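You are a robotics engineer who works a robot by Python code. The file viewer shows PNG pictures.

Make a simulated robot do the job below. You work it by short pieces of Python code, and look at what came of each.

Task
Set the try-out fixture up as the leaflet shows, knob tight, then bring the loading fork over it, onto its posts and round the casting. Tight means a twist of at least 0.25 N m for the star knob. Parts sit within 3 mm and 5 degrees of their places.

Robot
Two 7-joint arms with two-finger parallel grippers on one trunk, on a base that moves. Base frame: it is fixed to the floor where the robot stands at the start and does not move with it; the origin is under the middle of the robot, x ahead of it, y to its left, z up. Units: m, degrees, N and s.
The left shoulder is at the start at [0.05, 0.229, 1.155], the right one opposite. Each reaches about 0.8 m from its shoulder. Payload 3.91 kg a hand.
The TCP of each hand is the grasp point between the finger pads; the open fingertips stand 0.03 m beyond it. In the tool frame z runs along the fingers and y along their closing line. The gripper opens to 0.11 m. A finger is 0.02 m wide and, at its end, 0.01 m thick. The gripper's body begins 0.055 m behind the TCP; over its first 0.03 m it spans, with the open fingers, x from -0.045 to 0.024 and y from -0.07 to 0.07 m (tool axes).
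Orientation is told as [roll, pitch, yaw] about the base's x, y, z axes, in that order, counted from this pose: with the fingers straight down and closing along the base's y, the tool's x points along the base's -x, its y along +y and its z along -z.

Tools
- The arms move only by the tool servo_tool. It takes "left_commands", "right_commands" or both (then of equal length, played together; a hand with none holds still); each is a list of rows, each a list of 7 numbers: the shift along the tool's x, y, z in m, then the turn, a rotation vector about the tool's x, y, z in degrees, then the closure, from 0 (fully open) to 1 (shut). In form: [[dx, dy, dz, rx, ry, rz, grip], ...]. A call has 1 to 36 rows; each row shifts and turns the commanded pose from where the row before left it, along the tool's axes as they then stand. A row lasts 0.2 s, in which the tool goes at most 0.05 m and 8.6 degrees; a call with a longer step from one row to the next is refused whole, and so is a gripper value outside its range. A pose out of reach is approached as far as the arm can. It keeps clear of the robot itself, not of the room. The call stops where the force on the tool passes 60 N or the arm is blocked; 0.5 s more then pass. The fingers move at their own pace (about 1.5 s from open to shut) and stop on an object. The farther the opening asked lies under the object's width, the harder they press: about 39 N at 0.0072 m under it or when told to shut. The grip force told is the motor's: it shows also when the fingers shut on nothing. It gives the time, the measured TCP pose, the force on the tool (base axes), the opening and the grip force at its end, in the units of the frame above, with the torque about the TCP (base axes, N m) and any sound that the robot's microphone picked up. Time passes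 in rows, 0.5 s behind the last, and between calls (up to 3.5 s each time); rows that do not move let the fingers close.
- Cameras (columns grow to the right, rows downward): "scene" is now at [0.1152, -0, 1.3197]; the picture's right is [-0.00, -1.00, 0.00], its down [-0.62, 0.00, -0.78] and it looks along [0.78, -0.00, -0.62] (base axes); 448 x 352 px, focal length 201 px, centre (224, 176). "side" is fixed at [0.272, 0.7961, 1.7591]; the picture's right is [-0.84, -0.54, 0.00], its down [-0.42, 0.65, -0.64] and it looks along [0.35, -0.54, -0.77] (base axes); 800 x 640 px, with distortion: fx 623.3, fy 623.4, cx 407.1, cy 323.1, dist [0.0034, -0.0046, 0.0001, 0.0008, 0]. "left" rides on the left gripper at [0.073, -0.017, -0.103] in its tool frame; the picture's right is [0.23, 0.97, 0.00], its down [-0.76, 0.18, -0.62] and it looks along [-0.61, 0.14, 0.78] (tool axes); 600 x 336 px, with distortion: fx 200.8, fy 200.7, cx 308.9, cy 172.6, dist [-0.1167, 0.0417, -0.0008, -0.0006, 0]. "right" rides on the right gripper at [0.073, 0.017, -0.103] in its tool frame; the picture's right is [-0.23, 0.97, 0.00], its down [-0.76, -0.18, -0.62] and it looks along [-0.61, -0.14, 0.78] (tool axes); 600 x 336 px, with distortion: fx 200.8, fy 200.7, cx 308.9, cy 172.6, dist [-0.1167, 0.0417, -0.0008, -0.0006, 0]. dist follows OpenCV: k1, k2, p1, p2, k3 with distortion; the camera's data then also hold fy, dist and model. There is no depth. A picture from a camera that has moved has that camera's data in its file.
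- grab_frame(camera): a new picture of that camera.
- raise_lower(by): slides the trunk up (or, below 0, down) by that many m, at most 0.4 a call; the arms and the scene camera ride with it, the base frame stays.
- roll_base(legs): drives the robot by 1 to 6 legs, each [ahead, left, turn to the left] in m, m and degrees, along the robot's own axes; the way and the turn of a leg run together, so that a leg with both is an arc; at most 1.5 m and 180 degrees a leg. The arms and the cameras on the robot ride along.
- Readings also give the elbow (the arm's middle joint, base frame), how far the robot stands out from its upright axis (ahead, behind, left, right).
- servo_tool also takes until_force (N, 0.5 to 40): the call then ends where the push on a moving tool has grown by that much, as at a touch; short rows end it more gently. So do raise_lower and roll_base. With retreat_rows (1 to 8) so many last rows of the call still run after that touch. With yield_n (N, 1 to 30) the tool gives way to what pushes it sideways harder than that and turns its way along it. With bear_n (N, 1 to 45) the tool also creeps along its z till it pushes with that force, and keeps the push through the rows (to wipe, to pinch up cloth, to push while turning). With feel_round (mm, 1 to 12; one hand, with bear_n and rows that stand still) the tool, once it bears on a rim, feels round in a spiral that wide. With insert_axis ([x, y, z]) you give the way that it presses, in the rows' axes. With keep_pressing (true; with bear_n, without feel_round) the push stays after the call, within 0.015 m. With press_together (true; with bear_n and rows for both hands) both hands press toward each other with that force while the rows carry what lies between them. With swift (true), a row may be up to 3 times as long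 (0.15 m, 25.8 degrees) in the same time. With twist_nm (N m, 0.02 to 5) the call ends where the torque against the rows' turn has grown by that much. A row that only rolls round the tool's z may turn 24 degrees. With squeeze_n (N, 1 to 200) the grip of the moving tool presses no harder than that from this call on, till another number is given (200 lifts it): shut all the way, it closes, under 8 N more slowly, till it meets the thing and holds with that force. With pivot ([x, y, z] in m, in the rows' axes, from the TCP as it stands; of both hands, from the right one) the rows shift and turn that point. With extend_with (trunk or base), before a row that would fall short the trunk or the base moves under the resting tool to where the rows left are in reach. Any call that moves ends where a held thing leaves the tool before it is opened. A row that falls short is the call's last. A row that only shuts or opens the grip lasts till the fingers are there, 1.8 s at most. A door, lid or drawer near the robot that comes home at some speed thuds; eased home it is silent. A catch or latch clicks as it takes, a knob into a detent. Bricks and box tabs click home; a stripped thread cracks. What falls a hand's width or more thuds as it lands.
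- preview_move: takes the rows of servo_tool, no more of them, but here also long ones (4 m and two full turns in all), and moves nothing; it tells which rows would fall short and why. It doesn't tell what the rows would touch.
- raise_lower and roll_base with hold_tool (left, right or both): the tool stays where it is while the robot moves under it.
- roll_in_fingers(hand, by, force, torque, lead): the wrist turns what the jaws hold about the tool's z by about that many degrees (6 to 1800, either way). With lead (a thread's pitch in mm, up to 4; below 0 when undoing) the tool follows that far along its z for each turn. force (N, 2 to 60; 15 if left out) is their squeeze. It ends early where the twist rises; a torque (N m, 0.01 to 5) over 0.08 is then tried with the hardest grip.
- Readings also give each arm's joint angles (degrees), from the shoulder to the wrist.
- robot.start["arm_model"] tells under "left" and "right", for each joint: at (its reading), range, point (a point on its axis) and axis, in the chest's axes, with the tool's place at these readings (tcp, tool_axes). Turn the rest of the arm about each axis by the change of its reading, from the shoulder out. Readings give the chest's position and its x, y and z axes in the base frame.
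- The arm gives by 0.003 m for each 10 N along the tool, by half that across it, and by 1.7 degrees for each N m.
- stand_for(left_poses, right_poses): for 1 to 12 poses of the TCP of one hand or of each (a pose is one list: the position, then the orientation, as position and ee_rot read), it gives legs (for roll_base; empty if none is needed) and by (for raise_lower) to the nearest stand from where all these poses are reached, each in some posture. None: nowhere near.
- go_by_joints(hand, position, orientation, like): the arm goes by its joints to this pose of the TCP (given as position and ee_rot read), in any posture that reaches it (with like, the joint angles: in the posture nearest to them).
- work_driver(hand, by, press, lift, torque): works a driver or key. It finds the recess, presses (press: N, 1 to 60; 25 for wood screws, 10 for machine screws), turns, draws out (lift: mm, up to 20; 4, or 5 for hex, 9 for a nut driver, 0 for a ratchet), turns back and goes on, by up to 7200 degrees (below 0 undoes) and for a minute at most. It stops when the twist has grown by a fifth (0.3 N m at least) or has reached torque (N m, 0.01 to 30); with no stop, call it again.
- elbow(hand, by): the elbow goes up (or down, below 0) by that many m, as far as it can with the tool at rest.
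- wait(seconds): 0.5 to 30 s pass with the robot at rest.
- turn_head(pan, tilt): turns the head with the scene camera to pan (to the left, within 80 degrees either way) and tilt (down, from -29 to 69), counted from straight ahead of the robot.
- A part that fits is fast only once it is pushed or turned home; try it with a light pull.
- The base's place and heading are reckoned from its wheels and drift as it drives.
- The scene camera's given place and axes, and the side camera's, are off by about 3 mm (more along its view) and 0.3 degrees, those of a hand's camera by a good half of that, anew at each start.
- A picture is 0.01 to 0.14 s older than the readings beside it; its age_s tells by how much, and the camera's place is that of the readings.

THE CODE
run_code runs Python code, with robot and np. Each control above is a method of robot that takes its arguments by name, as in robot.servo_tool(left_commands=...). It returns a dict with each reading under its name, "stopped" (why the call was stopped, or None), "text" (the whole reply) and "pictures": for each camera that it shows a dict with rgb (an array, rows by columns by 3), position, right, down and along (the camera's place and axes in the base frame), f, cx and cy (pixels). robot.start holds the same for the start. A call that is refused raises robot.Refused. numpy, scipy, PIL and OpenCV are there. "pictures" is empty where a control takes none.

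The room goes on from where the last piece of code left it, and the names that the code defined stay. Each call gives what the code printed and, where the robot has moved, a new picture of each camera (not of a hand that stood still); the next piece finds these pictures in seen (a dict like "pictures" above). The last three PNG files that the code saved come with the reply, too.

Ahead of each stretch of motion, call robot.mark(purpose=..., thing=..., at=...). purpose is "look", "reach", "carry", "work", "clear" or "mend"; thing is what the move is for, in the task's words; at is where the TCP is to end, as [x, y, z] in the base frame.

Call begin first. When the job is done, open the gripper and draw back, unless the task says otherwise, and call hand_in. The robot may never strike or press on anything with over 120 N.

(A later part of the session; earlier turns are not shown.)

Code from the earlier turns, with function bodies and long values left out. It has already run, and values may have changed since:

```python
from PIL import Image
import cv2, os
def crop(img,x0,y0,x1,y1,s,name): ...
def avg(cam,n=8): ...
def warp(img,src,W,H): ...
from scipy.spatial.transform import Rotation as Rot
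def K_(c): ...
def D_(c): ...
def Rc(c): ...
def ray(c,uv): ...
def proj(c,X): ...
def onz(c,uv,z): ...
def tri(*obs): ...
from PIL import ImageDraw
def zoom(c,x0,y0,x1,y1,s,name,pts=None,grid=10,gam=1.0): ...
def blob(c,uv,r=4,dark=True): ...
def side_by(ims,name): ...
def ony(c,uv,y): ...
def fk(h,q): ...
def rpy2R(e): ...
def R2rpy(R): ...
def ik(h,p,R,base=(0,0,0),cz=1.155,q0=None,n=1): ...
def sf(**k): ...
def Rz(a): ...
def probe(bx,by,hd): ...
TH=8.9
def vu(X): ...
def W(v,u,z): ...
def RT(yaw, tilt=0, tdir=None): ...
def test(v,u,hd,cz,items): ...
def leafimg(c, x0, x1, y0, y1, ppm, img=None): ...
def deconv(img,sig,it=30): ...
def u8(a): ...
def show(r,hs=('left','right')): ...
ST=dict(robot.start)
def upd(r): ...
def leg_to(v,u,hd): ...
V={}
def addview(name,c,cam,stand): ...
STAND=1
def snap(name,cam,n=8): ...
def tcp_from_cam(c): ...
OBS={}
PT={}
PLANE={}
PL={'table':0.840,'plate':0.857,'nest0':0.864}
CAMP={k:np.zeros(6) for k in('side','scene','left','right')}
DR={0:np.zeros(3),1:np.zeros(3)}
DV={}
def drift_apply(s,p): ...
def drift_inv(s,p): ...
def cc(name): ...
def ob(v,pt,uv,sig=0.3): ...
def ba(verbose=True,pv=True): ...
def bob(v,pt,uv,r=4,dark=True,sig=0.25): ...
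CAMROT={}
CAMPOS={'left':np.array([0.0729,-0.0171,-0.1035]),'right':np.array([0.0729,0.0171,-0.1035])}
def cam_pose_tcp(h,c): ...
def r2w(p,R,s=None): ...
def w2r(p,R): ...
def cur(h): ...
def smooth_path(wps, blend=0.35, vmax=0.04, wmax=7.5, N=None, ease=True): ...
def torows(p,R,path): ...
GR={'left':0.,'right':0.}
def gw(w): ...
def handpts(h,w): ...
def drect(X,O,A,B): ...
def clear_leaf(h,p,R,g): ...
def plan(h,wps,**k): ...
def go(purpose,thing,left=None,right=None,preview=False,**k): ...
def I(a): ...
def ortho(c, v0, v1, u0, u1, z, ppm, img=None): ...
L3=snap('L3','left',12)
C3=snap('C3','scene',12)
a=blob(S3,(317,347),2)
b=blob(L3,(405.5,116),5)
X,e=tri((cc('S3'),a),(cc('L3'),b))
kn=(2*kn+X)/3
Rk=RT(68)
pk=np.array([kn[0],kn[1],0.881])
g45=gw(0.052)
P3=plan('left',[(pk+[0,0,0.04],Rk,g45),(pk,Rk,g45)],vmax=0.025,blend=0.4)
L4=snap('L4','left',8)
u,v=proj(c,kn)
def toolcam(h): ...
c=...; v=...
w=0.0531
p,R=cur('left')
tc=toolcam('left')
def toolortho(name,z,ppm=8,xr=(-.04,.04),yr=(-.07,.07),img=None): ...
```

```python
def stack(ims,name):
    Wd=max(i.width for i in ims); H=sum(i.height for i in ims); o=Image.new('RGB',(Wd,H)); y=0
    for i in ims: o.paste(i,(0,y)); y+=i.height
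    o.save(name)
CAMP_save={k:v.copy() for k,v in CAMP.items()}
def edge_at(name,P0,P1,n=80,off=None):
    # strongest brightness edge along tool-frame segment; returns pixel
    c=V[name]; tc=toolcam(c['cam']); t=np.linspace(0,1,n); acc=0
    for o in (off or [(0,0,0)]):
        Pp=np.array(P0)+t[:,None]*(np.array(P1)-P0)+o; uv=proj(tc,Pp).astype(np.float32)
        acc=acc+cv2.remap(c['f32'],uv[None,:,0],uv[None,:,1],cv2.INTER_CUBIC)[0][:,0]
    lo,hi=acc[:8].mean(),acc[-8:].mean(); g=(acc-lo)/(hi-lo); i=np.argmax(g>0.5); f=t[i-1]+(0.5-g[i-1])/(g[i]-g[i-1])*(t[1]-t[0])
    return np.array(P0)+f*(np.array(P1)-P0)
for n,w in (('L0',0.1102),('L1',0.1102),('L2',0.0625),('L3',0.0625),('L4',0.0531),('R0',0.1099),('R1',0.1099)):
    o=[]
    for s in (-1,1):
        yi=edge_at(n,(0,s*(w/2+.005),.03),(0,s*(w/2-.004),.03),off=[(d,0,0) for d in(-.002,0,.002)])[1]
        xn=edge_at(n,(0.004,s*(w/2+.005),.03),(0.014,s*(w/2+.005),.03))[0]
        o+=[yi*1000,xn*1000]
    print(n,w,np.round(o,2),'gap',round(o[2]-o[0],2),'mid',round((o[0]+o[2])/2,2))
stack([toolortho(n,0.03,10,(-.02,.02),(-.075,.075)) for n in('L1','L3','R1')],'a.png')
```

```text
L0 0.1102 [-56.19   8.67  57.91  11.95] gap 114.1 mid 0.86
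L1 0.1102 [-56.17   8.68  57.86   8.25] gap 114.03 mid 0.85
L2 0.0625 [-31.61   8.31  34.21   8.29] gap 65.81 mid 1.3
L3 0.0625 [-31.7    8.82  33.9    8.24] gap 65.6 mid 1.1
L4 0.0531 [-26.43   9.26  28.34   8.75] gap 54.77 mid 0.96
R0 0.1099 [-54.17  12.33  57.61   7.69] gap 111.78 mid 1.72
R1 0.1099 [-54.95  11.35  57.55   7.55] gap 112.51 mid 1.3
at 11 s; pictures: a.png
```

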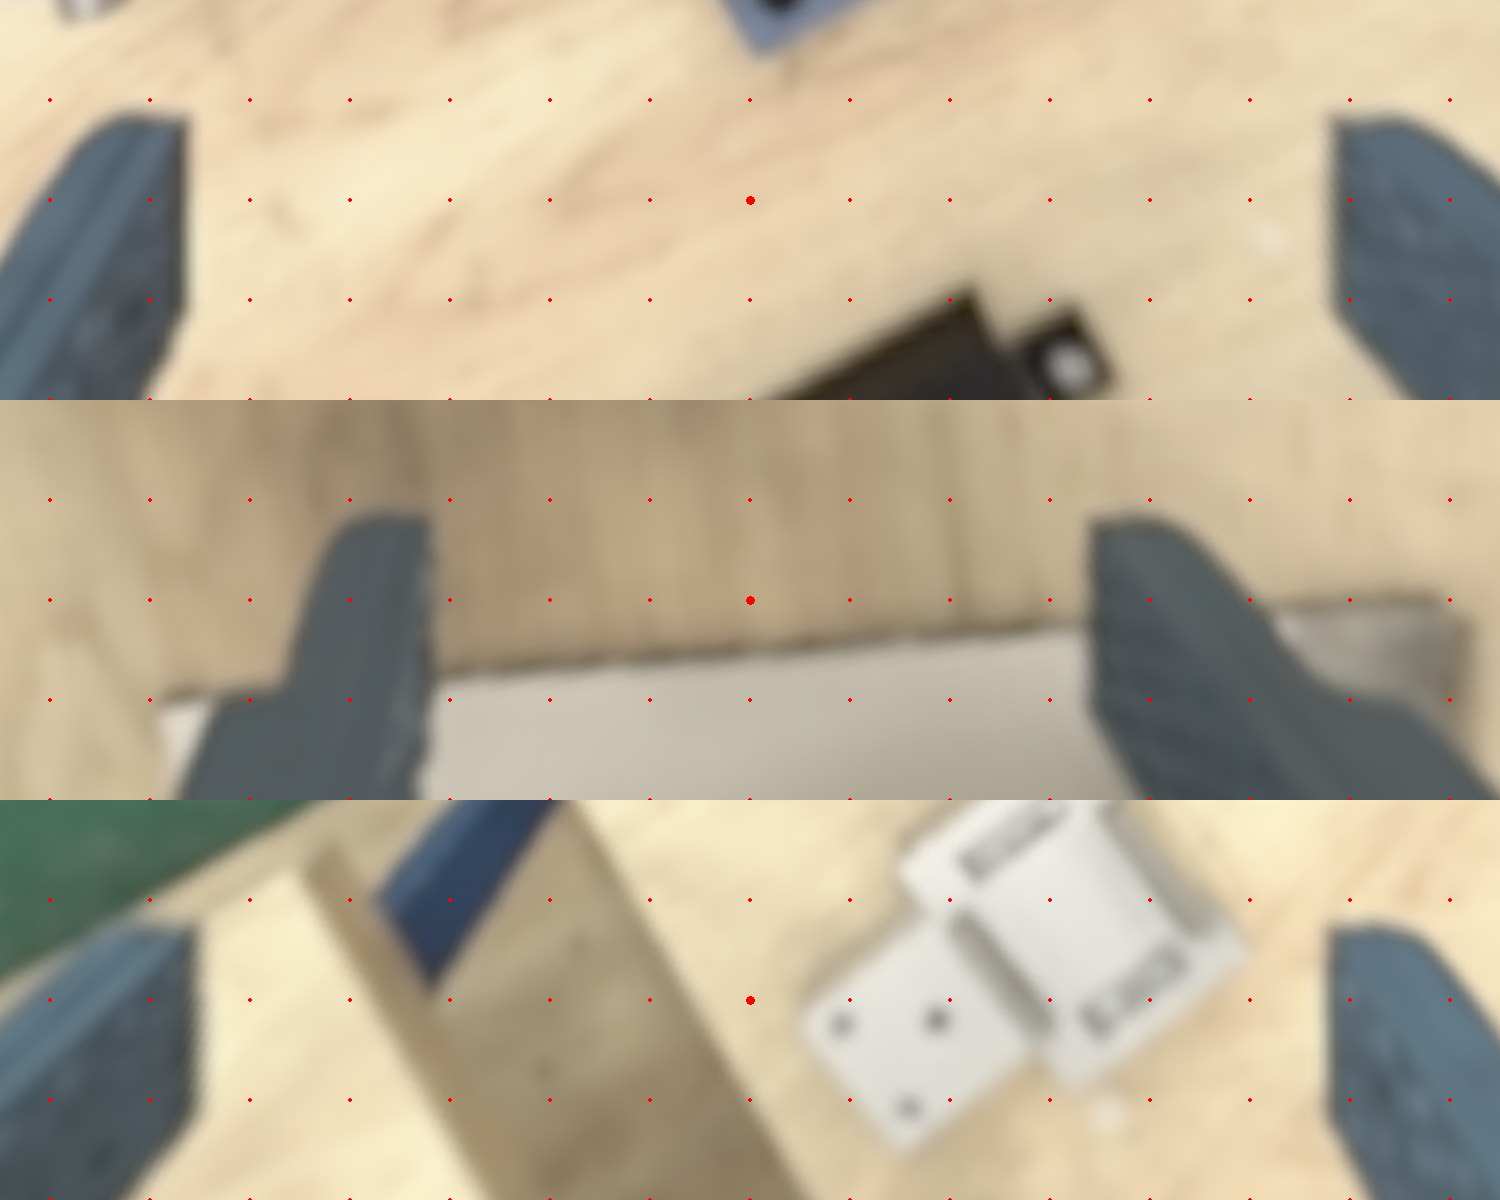

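```python
FOBS={}
for h,xm,ym,sc_ in (('left',-0.0012,0.001,1.0136),('right',-0.00185,0.0013,1.002)):
    tc=toolcam(h); FOBS[h]=(np.array([[0,s*0.055,0.0297] for s in(-1,1)]),proj(tc,[[xm,ym+s*0.055*sc_,0.03] for s in(-1,1)]))
import inspect
def ba(verbose=True,pv=True,only=None):
    pts=sorted({p for v,p in OBS}); views=sorted({v for v,p in OBS}); cams=list(CAMP); sts=[s for s in DR if s!=0]; pls=list(PL)
    for p in pts:
        if p not in PT:
            o=[(cc(v),OBS[(v,q)][0]) for v,q in OBS if q==p]
            PT[p]=onz(*o[0],PL[PLANE[p]]) if p in PLANE else tri(*o)[0]
    dvs=[v for v in views if V[v]['cam']!='side'] if pv else []
    for v in dvs: DV.setdefault(v,np.zeros(6))
    idx={}; x0=[]
    for key,val in [(('c',c),CAMP[c]) for c in cams]+[(('s',s),DR[s]) for s in sts]+[(('l',k),[PL[k]]) for k in pls]+[(('v',v),DV[v]) for v in dvs]+[(('p',p),PT[p]) for p in pts]:
        idx[key]=np.arange(len(x0),len(x0)+len(val)); x0+=list(val)
    x0=np.array(x0); byv={v:[p for (w,p) in OBS if w==v] for v in views}
    def unpack(x):
        for (t,k),i in idx.items():
            if t=='l': PL[k]=float(x[i[0]])
            else: {'c':CAMP,'s':DR,'v':DV,'p':PT}[t][k]=x[i].copy()
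    UV={v:np.array([OBS[(v,p)][0] for p in byv[v]]) for v in views}; SG={v:np.array([OBS[(v,p)][1] for p in byv[v]])[:,None] for v in views}
    def f(x,dep=None):
        unpack(x); r=[]
        def add(e,keys):
            r.append(np.ravel(e))
            if dep is not None:
                for kk in keys: dep.append(np.concatenate([idx[k] for k in kk if k in idx]))
        for v in views:
            e=(np.atleast_2d(proj(cc(v),[PT[p] for p in byv[v]]))-UV[v])/SG[v]
            n=np.linalg.norm(e,axis=1,keepdims=True); e=e*np.sqrt(2*4*(np.sqrt(1+n**2/4)-1))/np.maximum(n,1e-9)
            add(e,[[('c',V[v]['cam']),('s',V[v]['stand']),('v',v),('p',p)] for p in byv[v] for _ in(0,1)] if dep is not None else None)
        for c in cams:
            k=1 if c in('side','scene') else 0.55
            add(CAMP[c]/(k*np.array([.002,.002,.004,.25,.25,.25])),[[('c',c)]]*6)
        for h in FOBS: add((proj(toolcam(h),FOBS[h][0])-FOBS[h][1])/0.6,[[('c',h)]]*4)
        for s in sts: add(DR[s]/[.02,.02,1.5],[[('s',s)]]*3)
        for v in dvs: add(DV[v]/np.array([.0002]*3+[.03]*3),[[('v',v)]]*6)
        add([(PT[p][2]-PL[PLANE[p]])/0.0002 for p in pts if p in PLANE],[[('p',p),('l',PLANE[p])] for p in pts if p in PLANE])
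        add([(PL[k]-0.85)/1 for k in pls],[[('l',k)] for k in pls])
        return np.concatenate(r)
    dep=[]; r0=f(x0,dep); from scipy.sparse import lil_matrix; from scipy.optimize._numdiff import approx_derivative, group_columns
    Sp=lil_matrix((len(r0),len(x0)))
    for i,d in enumerate(dep): Sp[i,d]=1
    grp=group_columns(Sp); x=x0; cost=r0@r0; lam=1e-6
    for it in range(25):
        r0=f(x); J=approx_derivative(f,x,method='2-point',abs_step=1e-7,sparsity=(Sp,grp)).toarray(); Hh=J.T@J
        for tr in range(8):
            dx=-np.linalg.solve(Hh+lam*np.diag(np.diag(Hh)),J.T@r0); r1=f(x+dx)
            if r1@r1<cost: break
            lam*=10
        if r1@r1>=cost: break
        x=x+dx; dc=cost-r1@r1; cost=r1@r1; lam=max(lam/10,1e-9)
        if dc<1e-3: break
    unpack(x)
    if verbose:
        print('chi2',round(cost,1),'n',len(r0)-len(x0))
        print(' '.join(f"{c} {(CAMP[c][:3]*1000).round(1)} {CAMP[c][3:].round(2)}" for c in cams))
        for s in sts: print('drift',s,(DR[s][:2]*1000).round(1),DR[s][2].round(2))
        print({k:round(z,4) for k,z in PL.items()})
        for v in views:
            e=np.atleast_2d(proj(cc(v),[PT[p] for p in byv[v]]))-UV[v]
            bad=[(p,x.round(1).tolist()) for p,x,s in zip(byv[v],e,SG[v]) if np.abs(x).max()>2*s[0]]
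            if bad or (only and v in only): print(v,len(e),'rms %.2f'%np.sqrt((e**2).mean()),bad)
ba()
for p in ('knob2','h1','h2','c_fl','stud_top','pinL_top','pinR_top'): print(p,vu(PT[p]))
p,R=cur('left'); print('knob in tool',R.T@(PT['knob2']-p))
```

```text
chi2 55.6 n 163
side [ 0.3 -0.8 -1.5] [0.12 0.19 0.15] scene [ 0.1  0.4 -1.5] [-0.1   0.1   0.07] left [-0.1 -0.  -3.3] [0.01 0.   0.14] right [-2.2  0.1 -0.5] [-0.19 -0.08  0.01]
drift 1 [ 0.7 -4.8] -0.51
{'table': 0.8395, 'plate': 0.8591, 'nest0': 0.8684, 'screw': 0.8609}
knob2 [0.8187 0.1742 0.8644]
h1 [0.6167 0.2527 0.8591]
h2 [0.6165 0.1621 0.8591]
c_fl [0.6624 0.2824 0.8609]
stud_top [0.5578 0.0108 0.8999]
pinL_top [0.5314 0.0293 0.8779]
pinR_top [ 0.5316 -0.0069  0.877 ]
knob in tool [-0.0011 -0.001   0.0165]
at 11 s; pictures: none, as the robot has not moved
```

```python
def rel(h,rows,purpose=None,thing=None,at=None,quiet=False,**k):
    if purpose:
        if at is None:
            p,R=cur(h); at=p+R@np.sum(np.array(rows)[:,:3],0)
        robot.mark(purpose=purpose,thing=thing,at=[float(a) for a in drift_inv(STAND,at)])
    r=upd(robot.servo_tool(**{h+'_commands':[[float(a) for a in x] for x in rows]},**k)); GR[h]=float(rows[-1][6])
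    p,R=cur(h); print(h,'true vu',vu(p),'rpy rel',R2rpy(Rz(-TH)@R).round(2))
    if not quiet: show(r,[h])
    return r
r=rel('left',[[-0.0011,-0.0007,0,0,0,0,gw(0.04)],[0,0,0,0,0,0,1]])
if 0.024<r['left_gripper_width']<0.035:
    p,R=cur('left'); KG=(p.copy(),R.copy())
    P4=plan('left',[(p+[0,0,0.05],Rk,1),(W(0.72,0.12,0.965),Rk,1)],blend=0.6)
    r=go('carry','star knob',left=P4)
    L5=snap('L5','left',8); toolortho('L5',0.0165,12,(-.03,.03),(-.04,.04)).save('a.png')
```

```text
left true vu [0.8191 0.1761 0.882 ] rpy rel [ 0.27  0.07 67.83]
stopped: None t 11.3
left p [0.7801 0.3062 0.8821] vu [0.8181 0.1818 0.8821] rpy [0.4, 0.1, 77.3] F [-0.2, -0.6, 1.0] T [0.0, -0.01, 0.0] w 0.0354 g 39.1 
   q [83.5, 69.6, -96.4, 79.8, -89.9, 77.5, -71.6] elbow [0.5204, 0.4387, 1.1367]
{"left joints allow a turn about the tool's z of": [100.0, -240.0], 'robot x, y, heading': [0.1739, 0.0262, -20.9], 'chest position': [0.1725, 0.0248, 1.1546]}
at 11 s; pictures: scene, left, side
```

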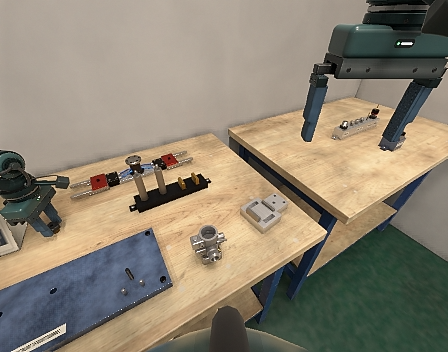

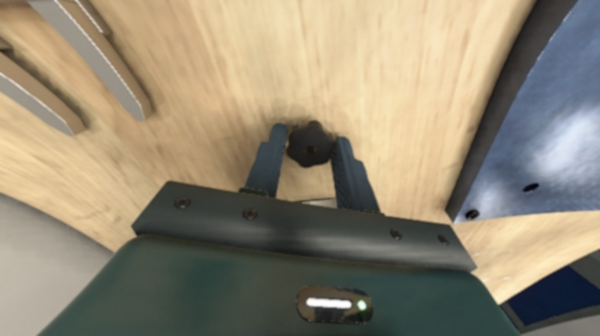

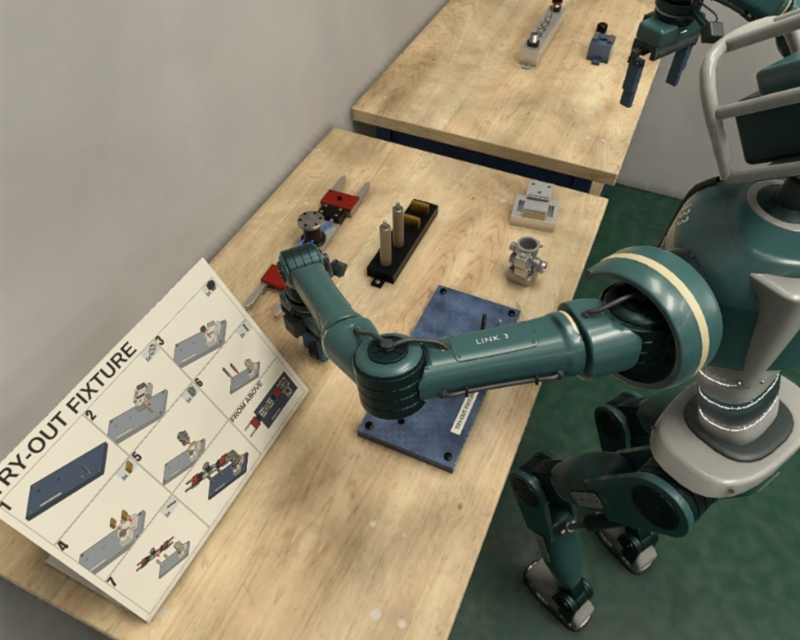

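```python
L5a=snap('L5a','left',8)
p,R=cur('left'); KG=(p.copy(),R.copy()); print(vu(p))
P4=plan('left',[(p+[0,0,0.05],Rk,1),(W(0.72,0.12,0.965),Rk,1)],blend=0.6)
r=go('carry','star knob',left=P4)
L5=snap('L5','left',8); side_by([toolortho(n,0.0175,12,(-.03,.03),(-.03,.03)) for n in('L5a','L5')],'a.png')
```

```text
[0.8191 0.1761 0.882 ]
left true vu [0.7196 0.1218 0.9636] err mm [-0.4  1.8 -1.4] deg [-0.03 -0.08 -0.08]
stopped: None t 13.2
left p [0.6888 0.2362 0.9635] vu [0.717  0.1268 0.9635] rpy [0.0, 0.1, 77.3] F [-0.5, 0.3, -0.6] T [-0.03, 0.01, 0.0] w 0.0354 g 38.8 
   q [90.3, 76.3, -90.5, 108.6, -90.0, 89.8, -49.4] elbow [0.4919, 0.4653, 1.1531]
{"left joints allow a turn about the tool's z of": [120.0, -220.0], 'robot x, y, heading': [0.1739, 0.0262, -20.9], 'chest position': [0.1726, 0.0249, 1.1546]}
at 13 s; pictures: scene, left, side, a.png
```

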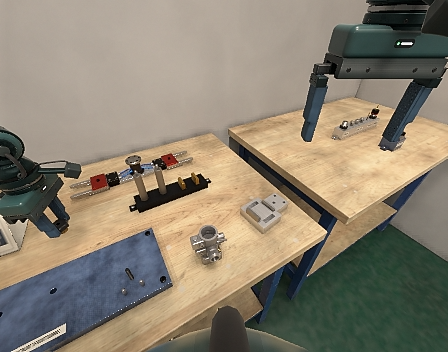

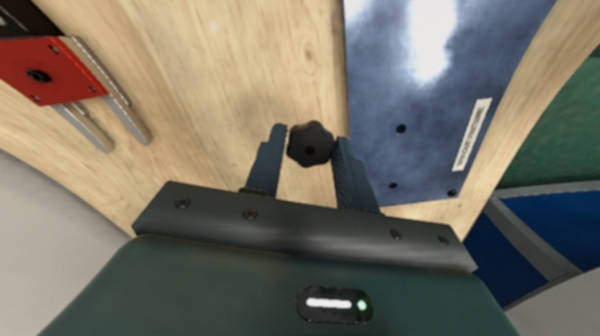

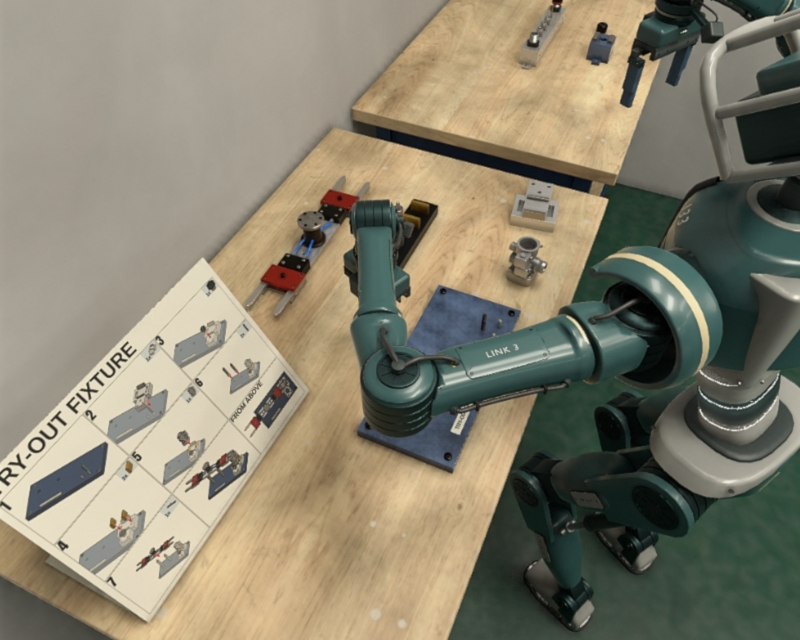

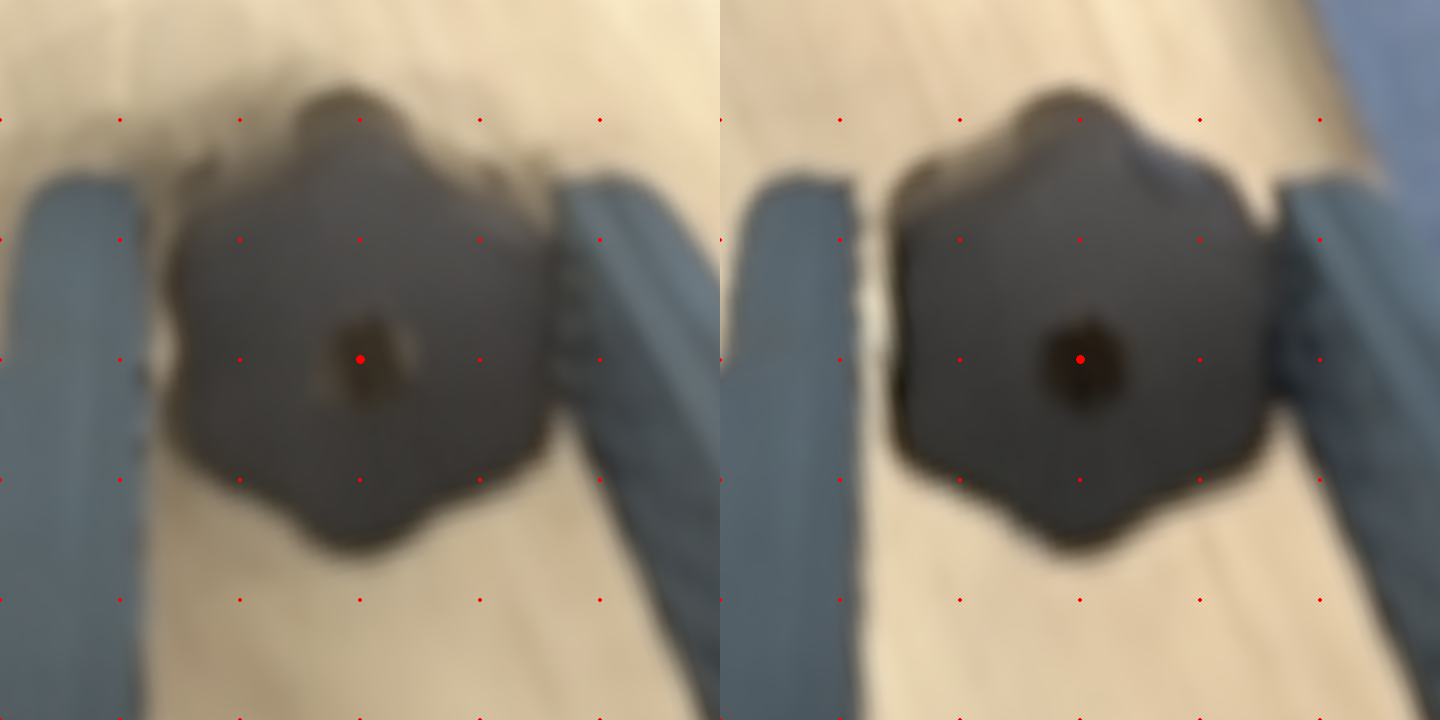

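```python
for k,uv,r_ in [('h2',(401,129),6),('h1',(392.5,185),5),('c_nl',(452,193),5)]: print(k,bob('L5',k,uv,r_,sig=0.25 if k[0]=='h' else 0.5),proj(cc('L5'),PT[k]))
items=[('nest','right',(0.578,-0.372,0.875),RT(-86)),('nestP','right',(0.6,0.011,0.94),RT(180)),
('knobP','left',(0.558,0.011,0.93),RT(110)),
('pad','right',(0.8,-0.246,0.9),RT(0)),('padP','right',(0.62,0.047,0.92),RT(0)),
('cast','right',(0.539,-0.17,0.93),RT(0)),('castP','right',(0.62,0.013,0.98),RT(180)),
('post','right',(0.8,-0.07,1.0),RT(0)),('postP','right',(0.617,0.253,1.0),RT(0)),
('fork','right',(0.975,-0.081,0.89),RT(0,40)),('forkP','right',(0.617,0.207,1.04),RT(0,40))]
test(0.175,0.04,15,1.155,items)
def leg_to(v,u,hd):
    x,y,h=ST['robot x, y, heading']; t=drift_inv(STAND,W(v,u,0)); d=Rz(-h)@(t-[x,y,0]); th=np.radians(TH+hd-DR[STAND][2]-h)
    Vm=np.eye(2) if abs(th)<1e-4 else np.array([[np.sin(th),-(1-np.cos(th))],[1-np.cos(th),np.sin(th)]])/th
    a=np.linalg.solve(Vm,d[:2]); return [float(a[0]),float(a[1]),float(np.degrees(th))]
leg=leg_to(0.174,0.04,15); print(leg)
robot.mark(purpose='reach',thing='nest',at=[float(a) for a in drift_inv(STAND,W(0.585,-0.034,1.21))])
r=upd(robot.roll_base(legs=[leg])); show(r)
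DR[2]=DR[1].copy(); STAND=2
R2=snap('R2','right');C4=snap('C4','scene');L6=snap('L6','left')
```

```text
h2 [400.7559 128.3914] [401.7623 127.5036]
h1 [392.6568 185.2121] [393.9015 184.6037]
c_nl [451.1125 192.6111] [452.4981 192.1883]
--- stand 0.175 0.04 15 1.155
nest right [  90.9  103.6 -108.   113.   -97.    74.4  -68.6] 0.0 0.0 elbow [ 0.31 -0.48  1.15]
nestP right [ 123.6  -20.   144.   100.2 -117.2  -64.6  139.7] 131.7 15.5 elbow [ 0.5  -0.01  1.31]
knobP left [ 86.1  -6.7 -92.5  85.5 -93.6  87.6   7.4] 0.0 0.0 elbow [0.47 0.3  1.13]
pad right [  85.3   56.8  -95.    68.3  -89.1   80.7 -153.5] 0.0 0.0 elbow [ 0.53 -0.36  1.14]
padP right [ 86.2  33.9 -93.6 105.1 -94.5  85.3 -93.5] 0.0 0.0 elbow [ 0.58 -0.25  1.14]
cast right [  89.5   81.8  -97.9  137.4  -96.3   84.4 -109.1] 0.0 0.0 elbow [ 0.42 -0.45  1.15]
castP right [ 114.7   36.1 -117.4  109.9  105.2  -72.5  -98.4] 0.0 0.0 elbow [ 0.56 -0.27  1.26]
post right [  94.8   37.7  -91.9   68.1  -86.9   92.4 -134.6] 0.0 0.0 elbow [ 0.58 -0.27  1.18]
postP right [ 96.3  -5.2 -92.6  63.8 -83.   89.9 -96.2] 0.0 0.0 elbow [ 0.56 -0.04  1.19]
fork right [  82.3   24.7 -102.7   38.5 -109.3   41.6 -136.2] 0.0 0.0 elbow [ 0.59 -0.2   1.11]
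forkP right [ 103.1    2.   -97.    97.5 -115.4   95.7  -70.3] 0.0 0.0 elbow [ 0.57 -0.08  1.22]
[-0.0075626568163582875, 0.042957767527353884, 45.30820349917795]
stopped: None t 15.9
left p [0.3836 0.5796 0.962 ] vu [0.4687 0.5133 0.962 ] rpy [0.0, 0.0, 121.9] F [1.0, 0.6, -1.1] T [-0.02, -0.02, 0.04] w 0.0354 g 39.5 
   q [90.3, 76.2, -90.5, 108.5, -90.0, 89.8, -49.5] elbow [0.0828, 0.604, 1.1555]
right p [0.5798 0.055  1.2094] vu [ 0.5813 -0.0354  1.2094] rpy [0.0, 0.1, 23.7] F [-0.1, 0.0, -1.3] T [-0.02, 0.04, 0.02] w 0.1099 g 0.0 
   q [115.4, 42.1, -75.1, 102.8, -62.0, 115.2, -110.2] elbow [0.5777, -0.2118, 1.2622]
{'robot x, y, heading': [0.167, 0.0676, 23.8], 'chest position': [0.1636, 0.0674, 1.1544]}
at 16 s; pictures: scene, right, left, side
```

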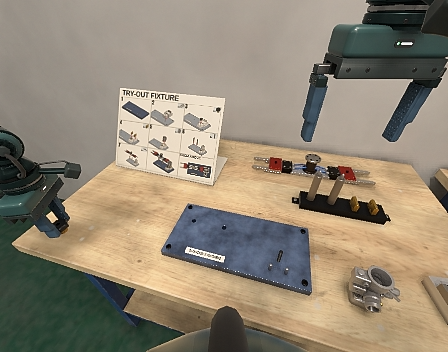

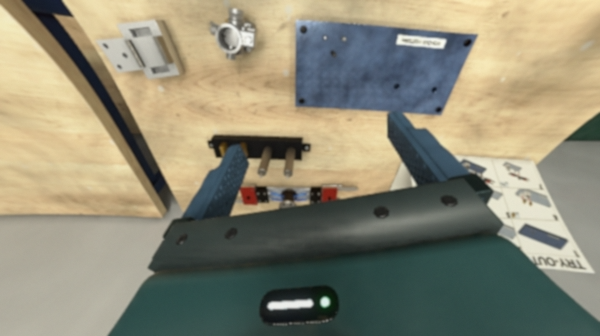

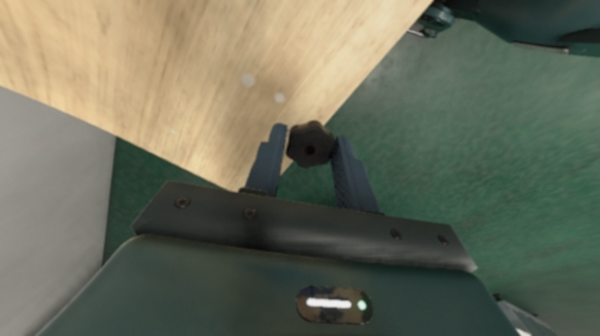

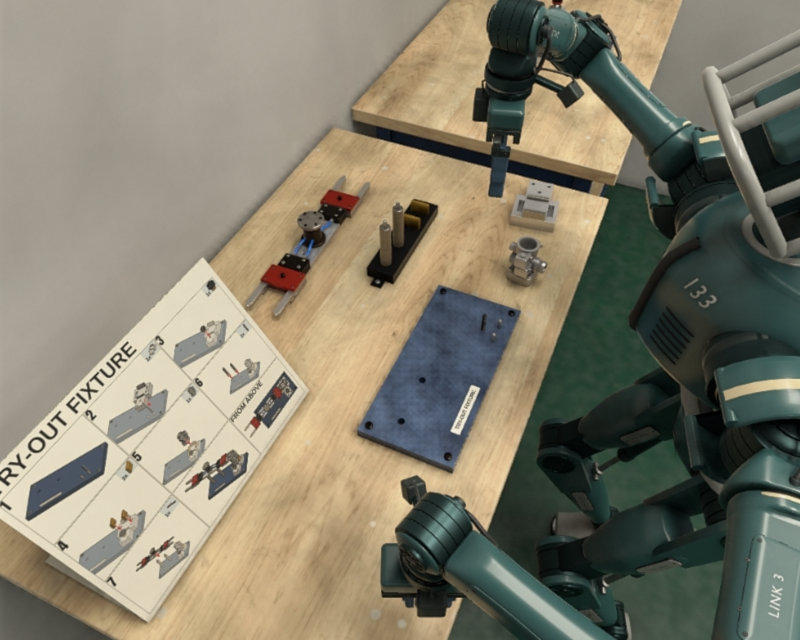

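```python
def blob2(c,uv,rad,dark=True):
    # rad: radius of the mark in px; iterative weighted centroid inside a disc
    g=c['f32'].mean(2); g=g if dark else -g
    u,v=uv; Rr=rad+2.5; r=int(np.ceil(Rr+2))
    for it in range(5):
        x0,y0=int(round(u)),int(round(v))
        if x0-r<0 or y0-r<0 or x0+r>=g.shape[1] or y0+r>=g.shape[0]: return None
        w=g[y0-r:y0+r+1,x0-r:x0+r+1]; yy,xx=np.mgrid[y0-r:y0+r+1,x0-r:x0+r+1]; d=np.hypot(xx-u,yy-v)
        ring=(d>Rr-0.5)&(d<Rr+1.5); bg=np.median(w[ring]); ins=d<=Rr; mn=w[ins].min()
        m=np.clip((bg-w)/(bg-mn+1e-6)-0.3,0,0.45)*ins
        if m.sum()<=0: return None
        u=(m*xx).sum()/m.sum(); v=(m*yy).sum()/m.sum()
    return np.array([u,v])
RAD={'c_fl':.0062,'c_fr':.0062,'c_nl':.0062,'c_nr':.0062,'h1':.0055,'h2':.0055,'n_stud':.004,'n_hf':.0035,'n_hn':.0035}
def auto(v,names,maxd=3.5,sig=None):
    c=cc(v)
    for k in names:
        uv=proj(c,PT[k]); rad=max(np.linalg.norm(proj(c,PT[k]+Rz(a)@[RAD[k],0,0])-uv) for a in (0,45,90,135))
        b=blob2(c,uv,rad)
        ok=b is not None and np.linalg.norm(b-uv)<maxd
        print(v,k,uv.round(1),None if b is None else (b-uv).round(1),'' if ok else 'skip')
        if ok: ob(v,k,b,sig or (0.2+0.04*rad if k[0]=='c' else 0.2))
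PLN=['c_fl','c_fr','c_nl','c_nr','h1','h2']
auto('R2',PLN+['n_stud','n_hf','n_hn']); auto('C4',PLN)
ba(only=['R2','C4'])
zoom(R2,90,0,380,115,5.5,'a.png',pts=[proj(cc('R2'),PT[k]) for k in PT if k not in('knob','knob2')])
```

```text
R2 c_fl [442.7 107.6] [-4.6  1.7] skip
R2 c_fr [305.1 101.2] [-3.8 -0.5] skip
R2 c_nl [471.8  39.6] [-4.9  2.9] skip
R2 c_nr [306.1  30.1] [-2.9 -0.4] 
R2 h1 [438.1  87.3] [-4.4  1.7] skip
R2 h2 [400.1  84.8] [-3.9  1. ] skip
R2 n_stud [130.   59.6] [ 7.2 -6.2] skip
R2 n_hf [124.7  70.9] [9.7 2. ] skip
R2 n_hn [111.5  50.8] [-6.2 -5.3] skip
C4 c_fl [186. 207.] [ 3.8 -0.4] skip
C4 c_fr [298.6 229.4] [4.  1.5] skip
C4 c_nl [164.4 246.9] [ 3.7 -0.9] skip
C4 c_nr [300.5 280.4] [3.8 1.8] skip
C4 h1 [189.6 220.9] [ 3.9 -0.5] skip
C4 h2 [220.1 227.3] [ 3.5 -0. ] skip
chi2 71.5 n 171
side [ 0.1 -0.6 -0.6] [0.11 0.21 0.14] scene [-0.4 -0.  -1.4] [-0.15  0.12  0.11] left [ 0.2 -0.  -3. ] [ 0.03 -0.01  0.18] right [-2.2  0.2 -0.4] [-0.16 -0.07  0.04]
drift 1 [ 0.3 -5. ] -0.46
drift 2 [-0.1  1. ] -0.0
{'table': 0.8393, 'plate': 0.8592, 'nest0': 0.8679, 'screw': 0.861}
R2 1 rms 0.00 []
at 16 s; pictures: a.png
```

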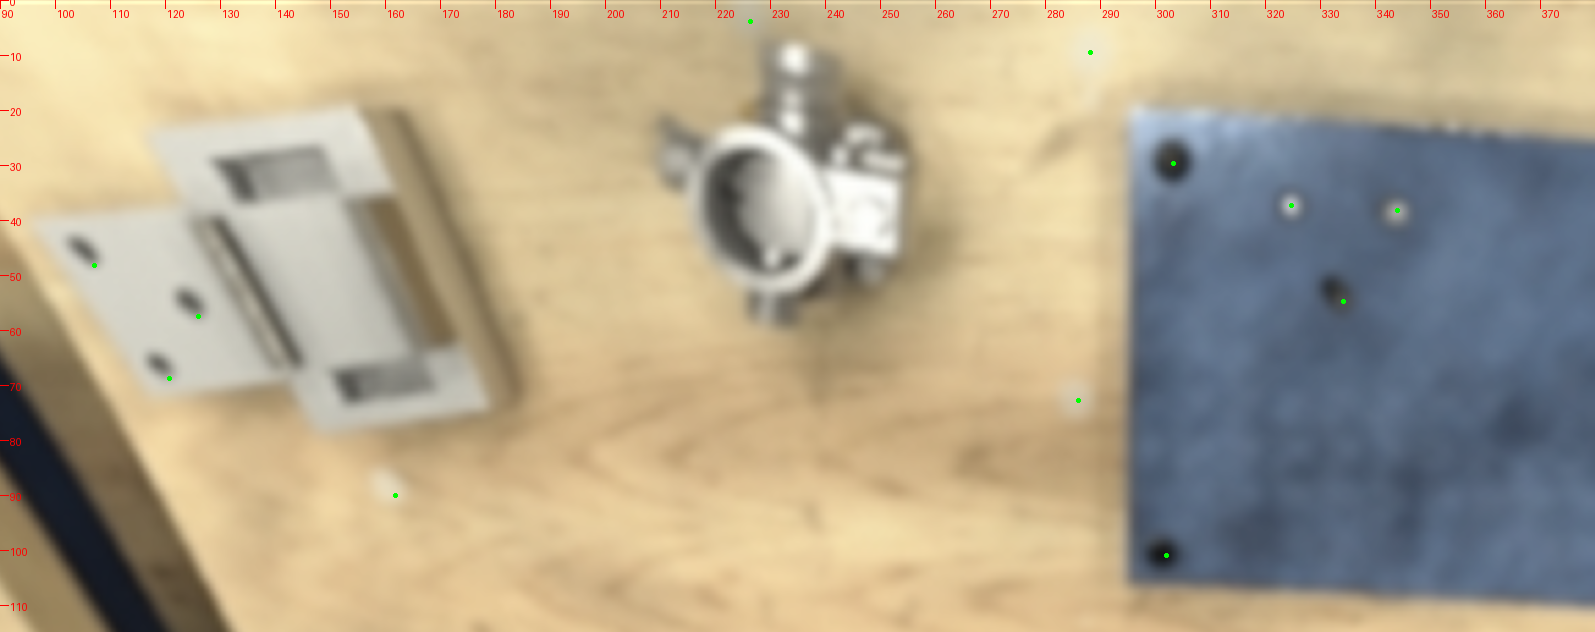

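```python
auto('R2',PLN); auto('C4',PLN)
for k,uv in (('n_hn',(105,45.2)),('n_stud',(124.3,54.8)),('n_hf',(118.8,66))): ob('R2',k,uv,0.3)
ob('R2','pinR_top',(324.6,37.4),0.3); ob('R2','pinL_top',(343.8,38.4),0.3); ob('R2','sp1',(160.5,88.3),0.5); ob('R2','sp4',(285.7,72.4),0.4)
ba(only=['R2','C4'])
def gridv(im,v1,u1,ppm,step=10):
    d=ImageDraw.Draw(im)
    for i in range(int(np.floor(u1*1000/step))*step,int(u1*1000-im.width/ppm),-step):
        x=(u1*1000-i)*ppm; d.text((x+2,2),str(i),fill=(255,0,0))
        for j in range(int(np.floor(v1*1000/step))*step,int(v1*1000-im.height/ppm),-step):
            y=(v1*1000-j)*ppm; d.ellipse([x-1,y-1,x+1,y+1],fill=(255,0,0))
    for j in range(int(np.floor(v1*1000/step))*step,int(v1*1000-im.height/ppm),-step): d.text((2,(v1*1000-j)*ppm),str(j),fill=(255,0,0))
    return im
def top(n,v0,v1,u0,u1,z,ppm,gam=1.0,img=None):
    return gridv(I(255*(np.clip(ortho(cc(n),v0,v1,u0,u1,z,ppm,img),0,255)/255)**gam),v1,u1,ppm)
side_by([top(n,0.51,0.645,-0.46,-0.30,PL['nest0'],5) for n in('R2','S0')],'a.png')
for p in ('n_stud','n_hf','n_hn','pinL_top','pinR_top','stud_top','h1','h2'): print(p,vu(PT[p]))
```

```text
R2 c_fl [439.7 108.4] [-1.6  0.9] 
R2 c_fr [302.1 100.9] [-0.9 -0.2] 
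R2 c_nl [468.3  41. ] [-1.4  1.5] 
R2 c_nr [303.3  29.7] [-0. -0.] 
R2 h1 [435.1  88.1] [-1.4  1. ] 
R2 h2 [397.3  85.3] [-1.1  0.6] 
C4 c_fl [188.4 206.9] [ 1.4 -0.3] 
C4 c_fr [301.2 230.1] [1.3 0.8] 
C4 c_nl [167.  246.6] [ 1.1 -0.6] 
C4 c_nr [303.2 281.3] [1.1 1. ] 
C4 h1 [192.1 220.7] [ 1.5 -0.3] 
C4 h2 [222.5 227.3] [ 1.2 -0. ] 
chi2 82.8 n 207
side [ 0.2 -0.6 -0.2] [0.11 0.2  0.12] scene [-1.   0.  -0.9] [-0.14  0.11  0.08] left [ 0.2 -0.1 -2.8] [0.01 0.01 0.16] right [-2.3  0.3 -0.8] [-0.16 -0.06  0.04]
drift 1 [ 0.2 -4.8] -0.47
drift 2 [-0.1  2.7] 0.63
{'table': 0.8392, 'plate': 0.8593, 'nest0': 0.8677, 'screw': 0.861}
C4 6 rms 0.11 []
R2 13 rms 0.14 []
n_stud [ 0.5704 -0.4126  0.8677]
n_hf [ 0.5917 -0.4362  0.8677]
n_hn [ 0.556  -0.4408  0.8676]
pinL_top [0.5314 0.0299 0.878 ]
pinR_top [ 0.5316 -0.0063  0.8771]
stud_top [0.5578 0.0113 0.8999]
h1 [0.6166 0.2528 0.8593]
h2 [0.6164 0.1626 0.8593]
at 16 s; pictures: a.png
```

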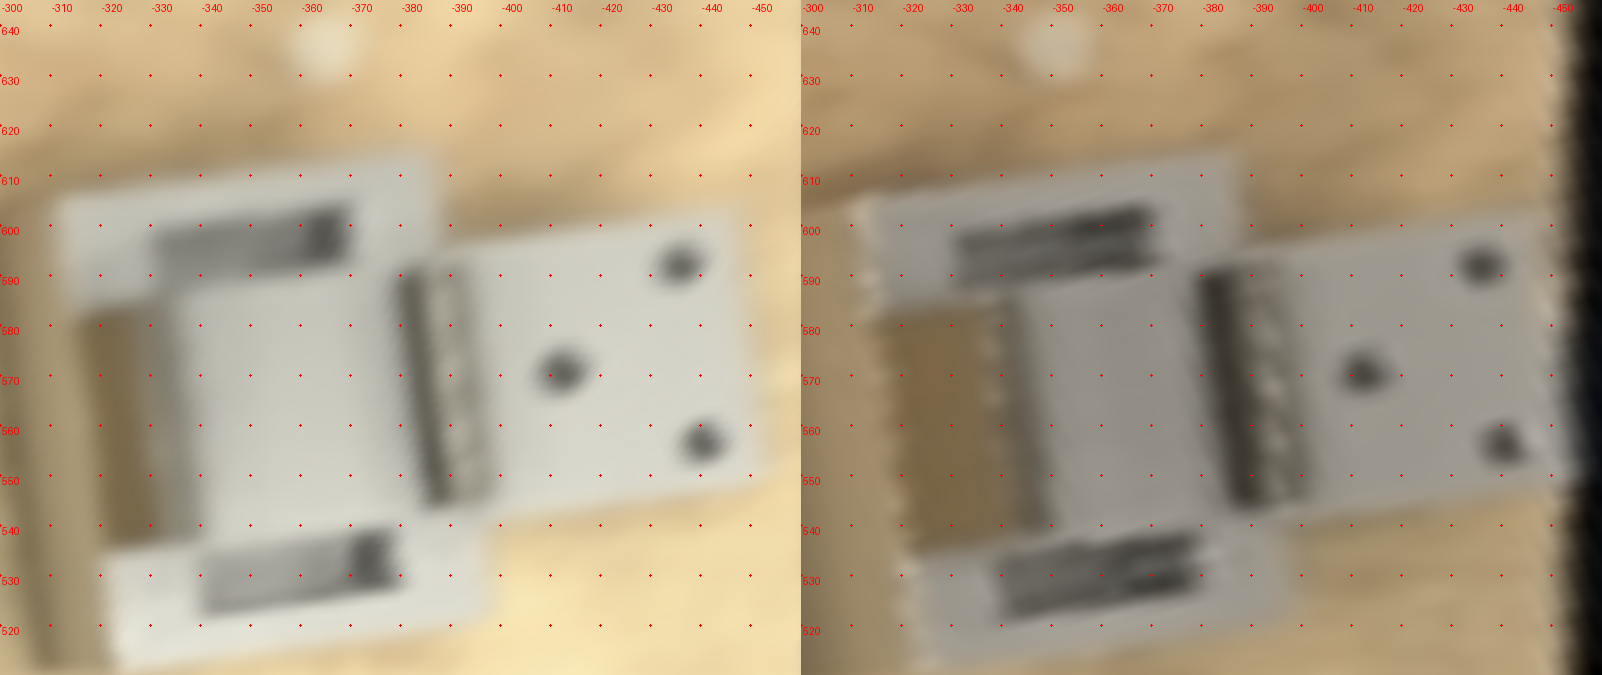

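```python
ny=-82.7; td=Rz(TH+ny)@[1,0,0]
nb=W(0.5628,-0.3549,0); pn=nb+td*0.021+[0,0,0.875]; Rn=RT(ny); print(vu(pn))
P5=plan('right',[(pn+[0,0,0.13],RT(-70),0),(pn+[0,0,0.055],Rn,0)],blend=0.6)
go('reach','nest',right=P5,preview=True)
r=go('reach','nest',right=P5)
R3=snap('R3','right',12)
top('R3',0.50,0.64,-0.46,-0.30,PL['nest0'],8).save('a.png')
```

```text
[ 0.5655 -0.3757  0.875 ]
16 rows: every row is in reach
right true vu [ 0.5632 -0.3771  0.9305] err mm [-2.3 -1.4  0.5] deg [-0.07  0.    0.24]
stopped: None t 19.6
right p [ 0.6112 -0.2902  0.9301] vu [ 0.5589 -0.3813  0.9301] rpy [-0.2, 0.1, -74.3] F [0.0, -0.6, 0.9] T [0.01, 0.02, 0.01] w 0.1099 g 0.1 
   q [95.7, 109.2, -99.4, 117.1, -93.5, 87.3, -73.9] elbow [0.348, -0.4302, 1.135]
{"right joints allow a turn about the tool's z of": [240.0, -90.0], 'robot x, y, heading': [0.1669, 0.0676, 23.8], 'chest position': [0.1628, 0.066, 1.1468]}
at 20 s; pictures: scene, right, side, a.png
```

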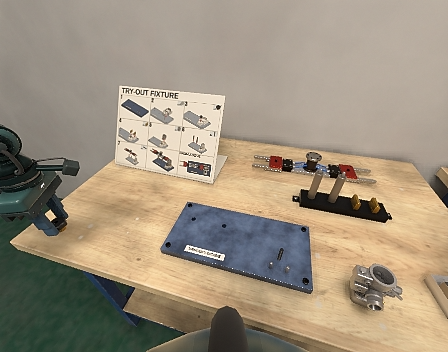

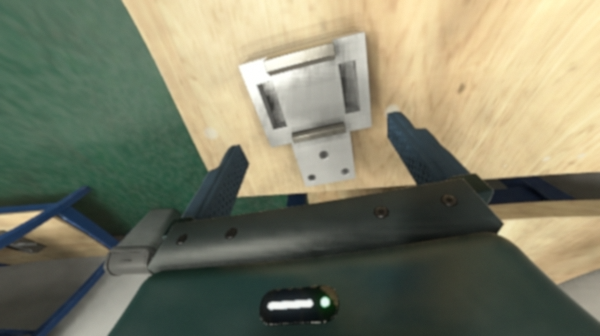

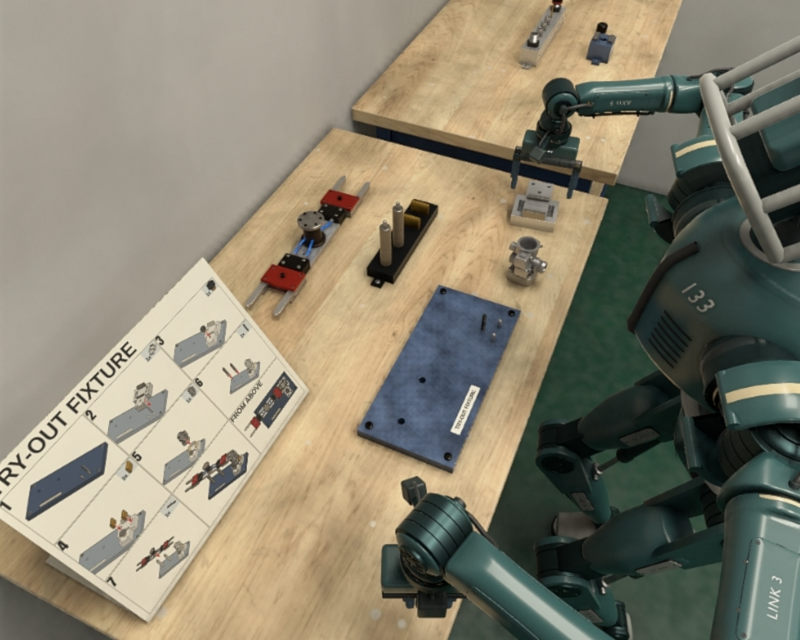

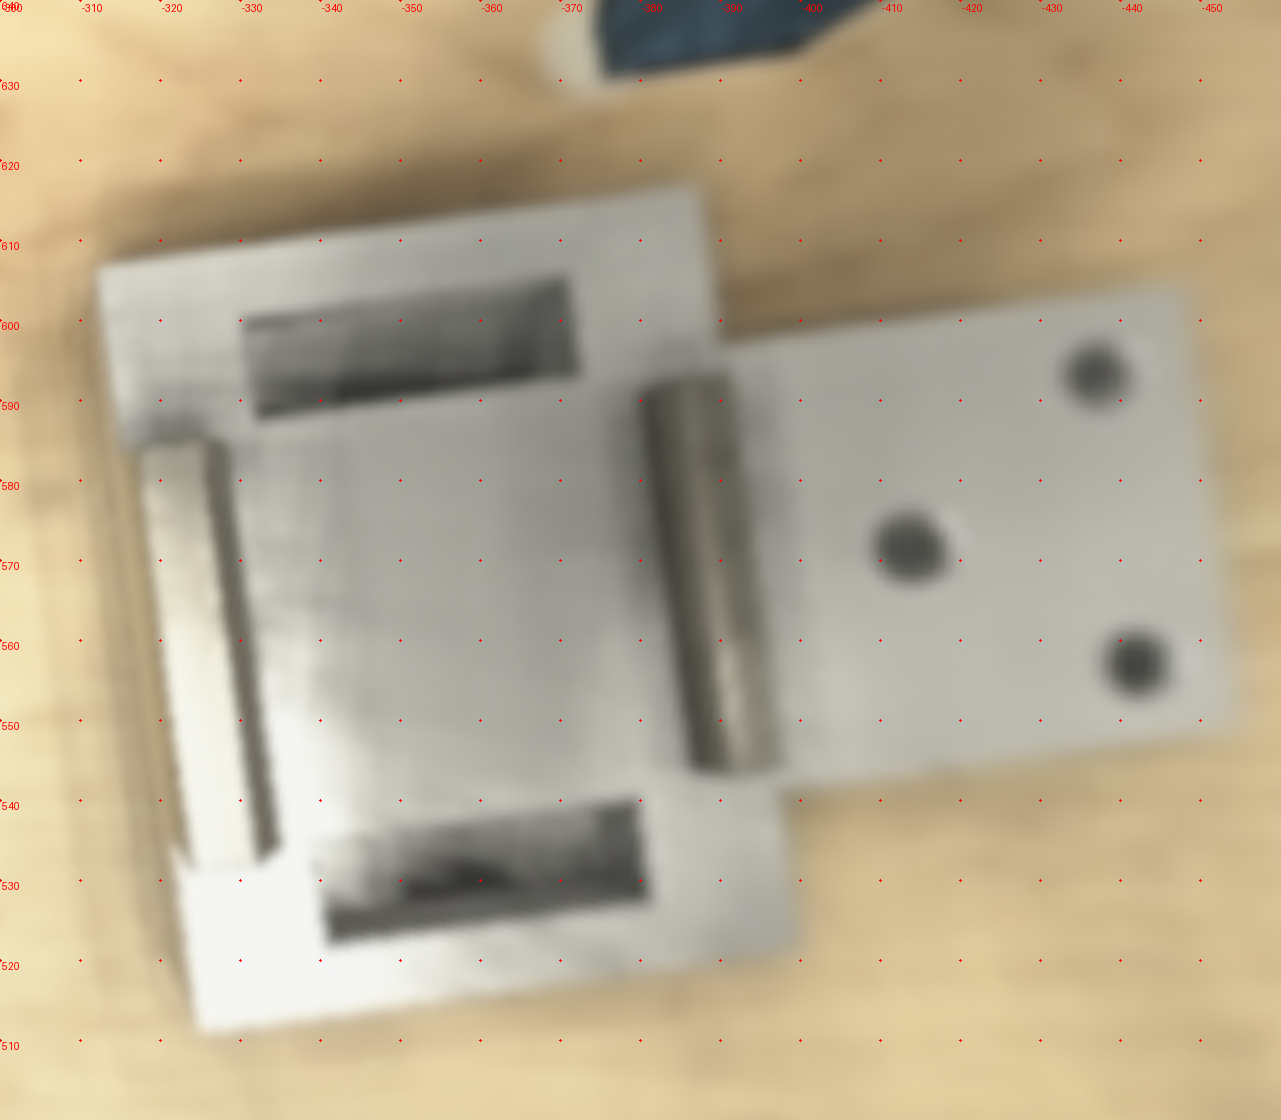

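```python
def obtop(v,k,vv,uu,z,sig=0.25): ob(v,k,proj(cc(v),W(vv/1000,uu/1000,z)),sig)
zn=PL['nest0']
obtop('R3','n_stud',571.5,-413.8,zn);obtop('R3','n_hf',593.2,-437,zn);obtop('R3','n_hn',557,-442,zn)
for k,a,b,s0 in (('n_k1',(607,-312),(605.3,-311),(510.6,214.6)),('n_k2',(510.8,-324.7),(510.8,-323.3),None),('n_k3',(617,-387.3),(615.3,-386.5),None),('n_k4',(521,-400.3),(520.3,-399.3),None)):
    PLANE[k]='nest0'; obtop('R3',k,*a,zn,0.5)
ob('R2','n_k1',(179,74),0.5);ob('R2','n_k2',(154.3,18.5),0.5);ob('R2','n_k3',(147.5,78.3),0.5);ob('R2','n_k4',(116,23.7),0.5)
ob('R3','sp2',(212,133.5),0.6)
ba(only=['R3','R2'])
for p in ('n_stud','n_hf','n_hn','n_k1','n_k2','n_k3','n_k4'): print(p,vu(PT[p]))
nb=np.mean([PT[k] for k in('n_k1','n_k2','n_k3','n_k4')],0); hm=(PT['n_hf']+PT['n_hn'])/2
d=vu(hm-nb); ny=np.degrees(np.arctan2(d[1],d[0])); print(vu(nb),ny,np.linalg.norm(hm-nb),np.linalg.norm(PT['n_stud']-nb))
```

```text
chi2 94.1 n 223
side [ 0.2 -0.3 -0.6] [0.13 0.2  0.1 ] scene [-0.7 -0.2 -1.3] [-0.15  0.12  0.05] left [ 0.3 -0.1 -3. ] [ 0.02 -0.01  0.14] right [-2.5  0.2 -1. ] [-0.2  -0.06 -0.02]
drift 1 [ 0.4 -4.9] -0.45
drift 2 [-0.4  3.1] 0.59
{'table': 0.8394, 'plate': 0.8591, 'nest0': 0.8679, 'screw': 0.8608}
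R2 17 rms 0.23 []
R3 8 rms 0.22 []
n_stud [ 0.5707 -0.4131  0.8679]
n_hf [ 0.5922 -0.4365  0.8679]
n_hn [ 0.5562 -0.4413  0.8679]
n_k1 [ 0.606  -0.3115  0.8679]
n_k2 [ 0.51   -0.3241  0.8679]
n_k3 [ 0.6159 -0.3866  0.8679]
n_k4 [ 0.5208 -0.3991  0.8679]
[ 0.5632 -0.3553  0.8679] -82.46717789272383 0.08425277988672134 0.058245350916777766
at 20 s; pictures: none, as the robot has not moved
```

```python
td=Rz(TH+ny)@[1,0,0]; pn=nb+td*0.021; pn[2]=0.8755; Rn=RT(ny)
P6=plan('right',[(pn+[0,0,0.035],Rn,0),(pn,Rn,0)],vmax=0.02)
r=go('reach','nest',right=P6)
p,R=cur('right'); e=R.T@(pn-p); print(e)
r=rel('right',[[0,0,0,0,0,0,1]])
R4=snap('R4','right',12); p,R=cur('right'); NG=(p.copy(),R.copy()); zt=(R.T@(np.array([p[0],p[1],PL['nest0']])-p))[2]; print(zt)
toolortho('R4',zt,8,(-.07,.07),(-.07,.07)).save('a.png')
print([ (k,(R.T@(PT[k]-p)).round(4)) for k in('n_stud','n_hf','n_hn','n_k1','n_k2')])
```

```text
right true vu [ 0.5685 -0.3736  0.8754] err mm [ 2.6  2.6 -0.1] deg [-0.03  0.21  0.02]
stopped: None t 20.9
right p [ 0.6179 -0.2863  0.8744] vu [ 0.5662 -0.3784  0.8744] rpy [-0.3, 0.0, -74.1] F [-0.4, 0.2, -0.2] T [0.01, -0.02, -0.04] w 0.1099 g 0.1 
   q [91.4, 105.5, -108.9, 113.7, -97.5, 74.4, -72.8] elbow [0.3644, -0.4284, 1.1489]
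{"right joints allow a turn about the tool's z of": [240.0, -100.0], 'robot x, y, heading': [0.1669, 0.0676, 23.8], 'chest position': [0.1648, 0.0673, 1.1558]}
[-0.0022 -0.0029 -0.0001]
right true vu [ 0.5676 -0.3752  0.8753] rpy rel [ -0.25  -0.04 -82.92]
stopped: None t 22.0
right p [ 0.6171 -0.2871  0.875 ] vu [ 0.5653 -0.3791  0.875 ] rpy [-0.3, 0.0, -74.6] F [-1.5, -0.6, 0.6] T [-0.14, 0.25, 0.06] w 0.0957 g 38.7 
   q [91.3, 105.5, -108.8, 113.7, -97.5, 74.4, -72.3] elbow [0.3644, -0.4284, 1.1489]
{"right joints allow a turn about the tool's z of": [240.0, -100.0], 'robot x, y, heading': [0.1669, 0.0676, 23.8], 'chest position': [0.1646, 0.0673, 1.1558]}
0.007443639227465829
[('n_stud', array([-0.038 , -0.0016,  0.0075])), ('n_hf', array([-0.0639,  0.0168,  0.0074])), ('n_hn', array([-0.0642, -0.0194,  0.0076])), ('n_k1', array([0.0585, 0.046 , 0.0072])), ('n_k2', array([ 0.0577, -0.0509,  0.0076]))]
at 22 s; pictures: scene, right, side, a.png
```

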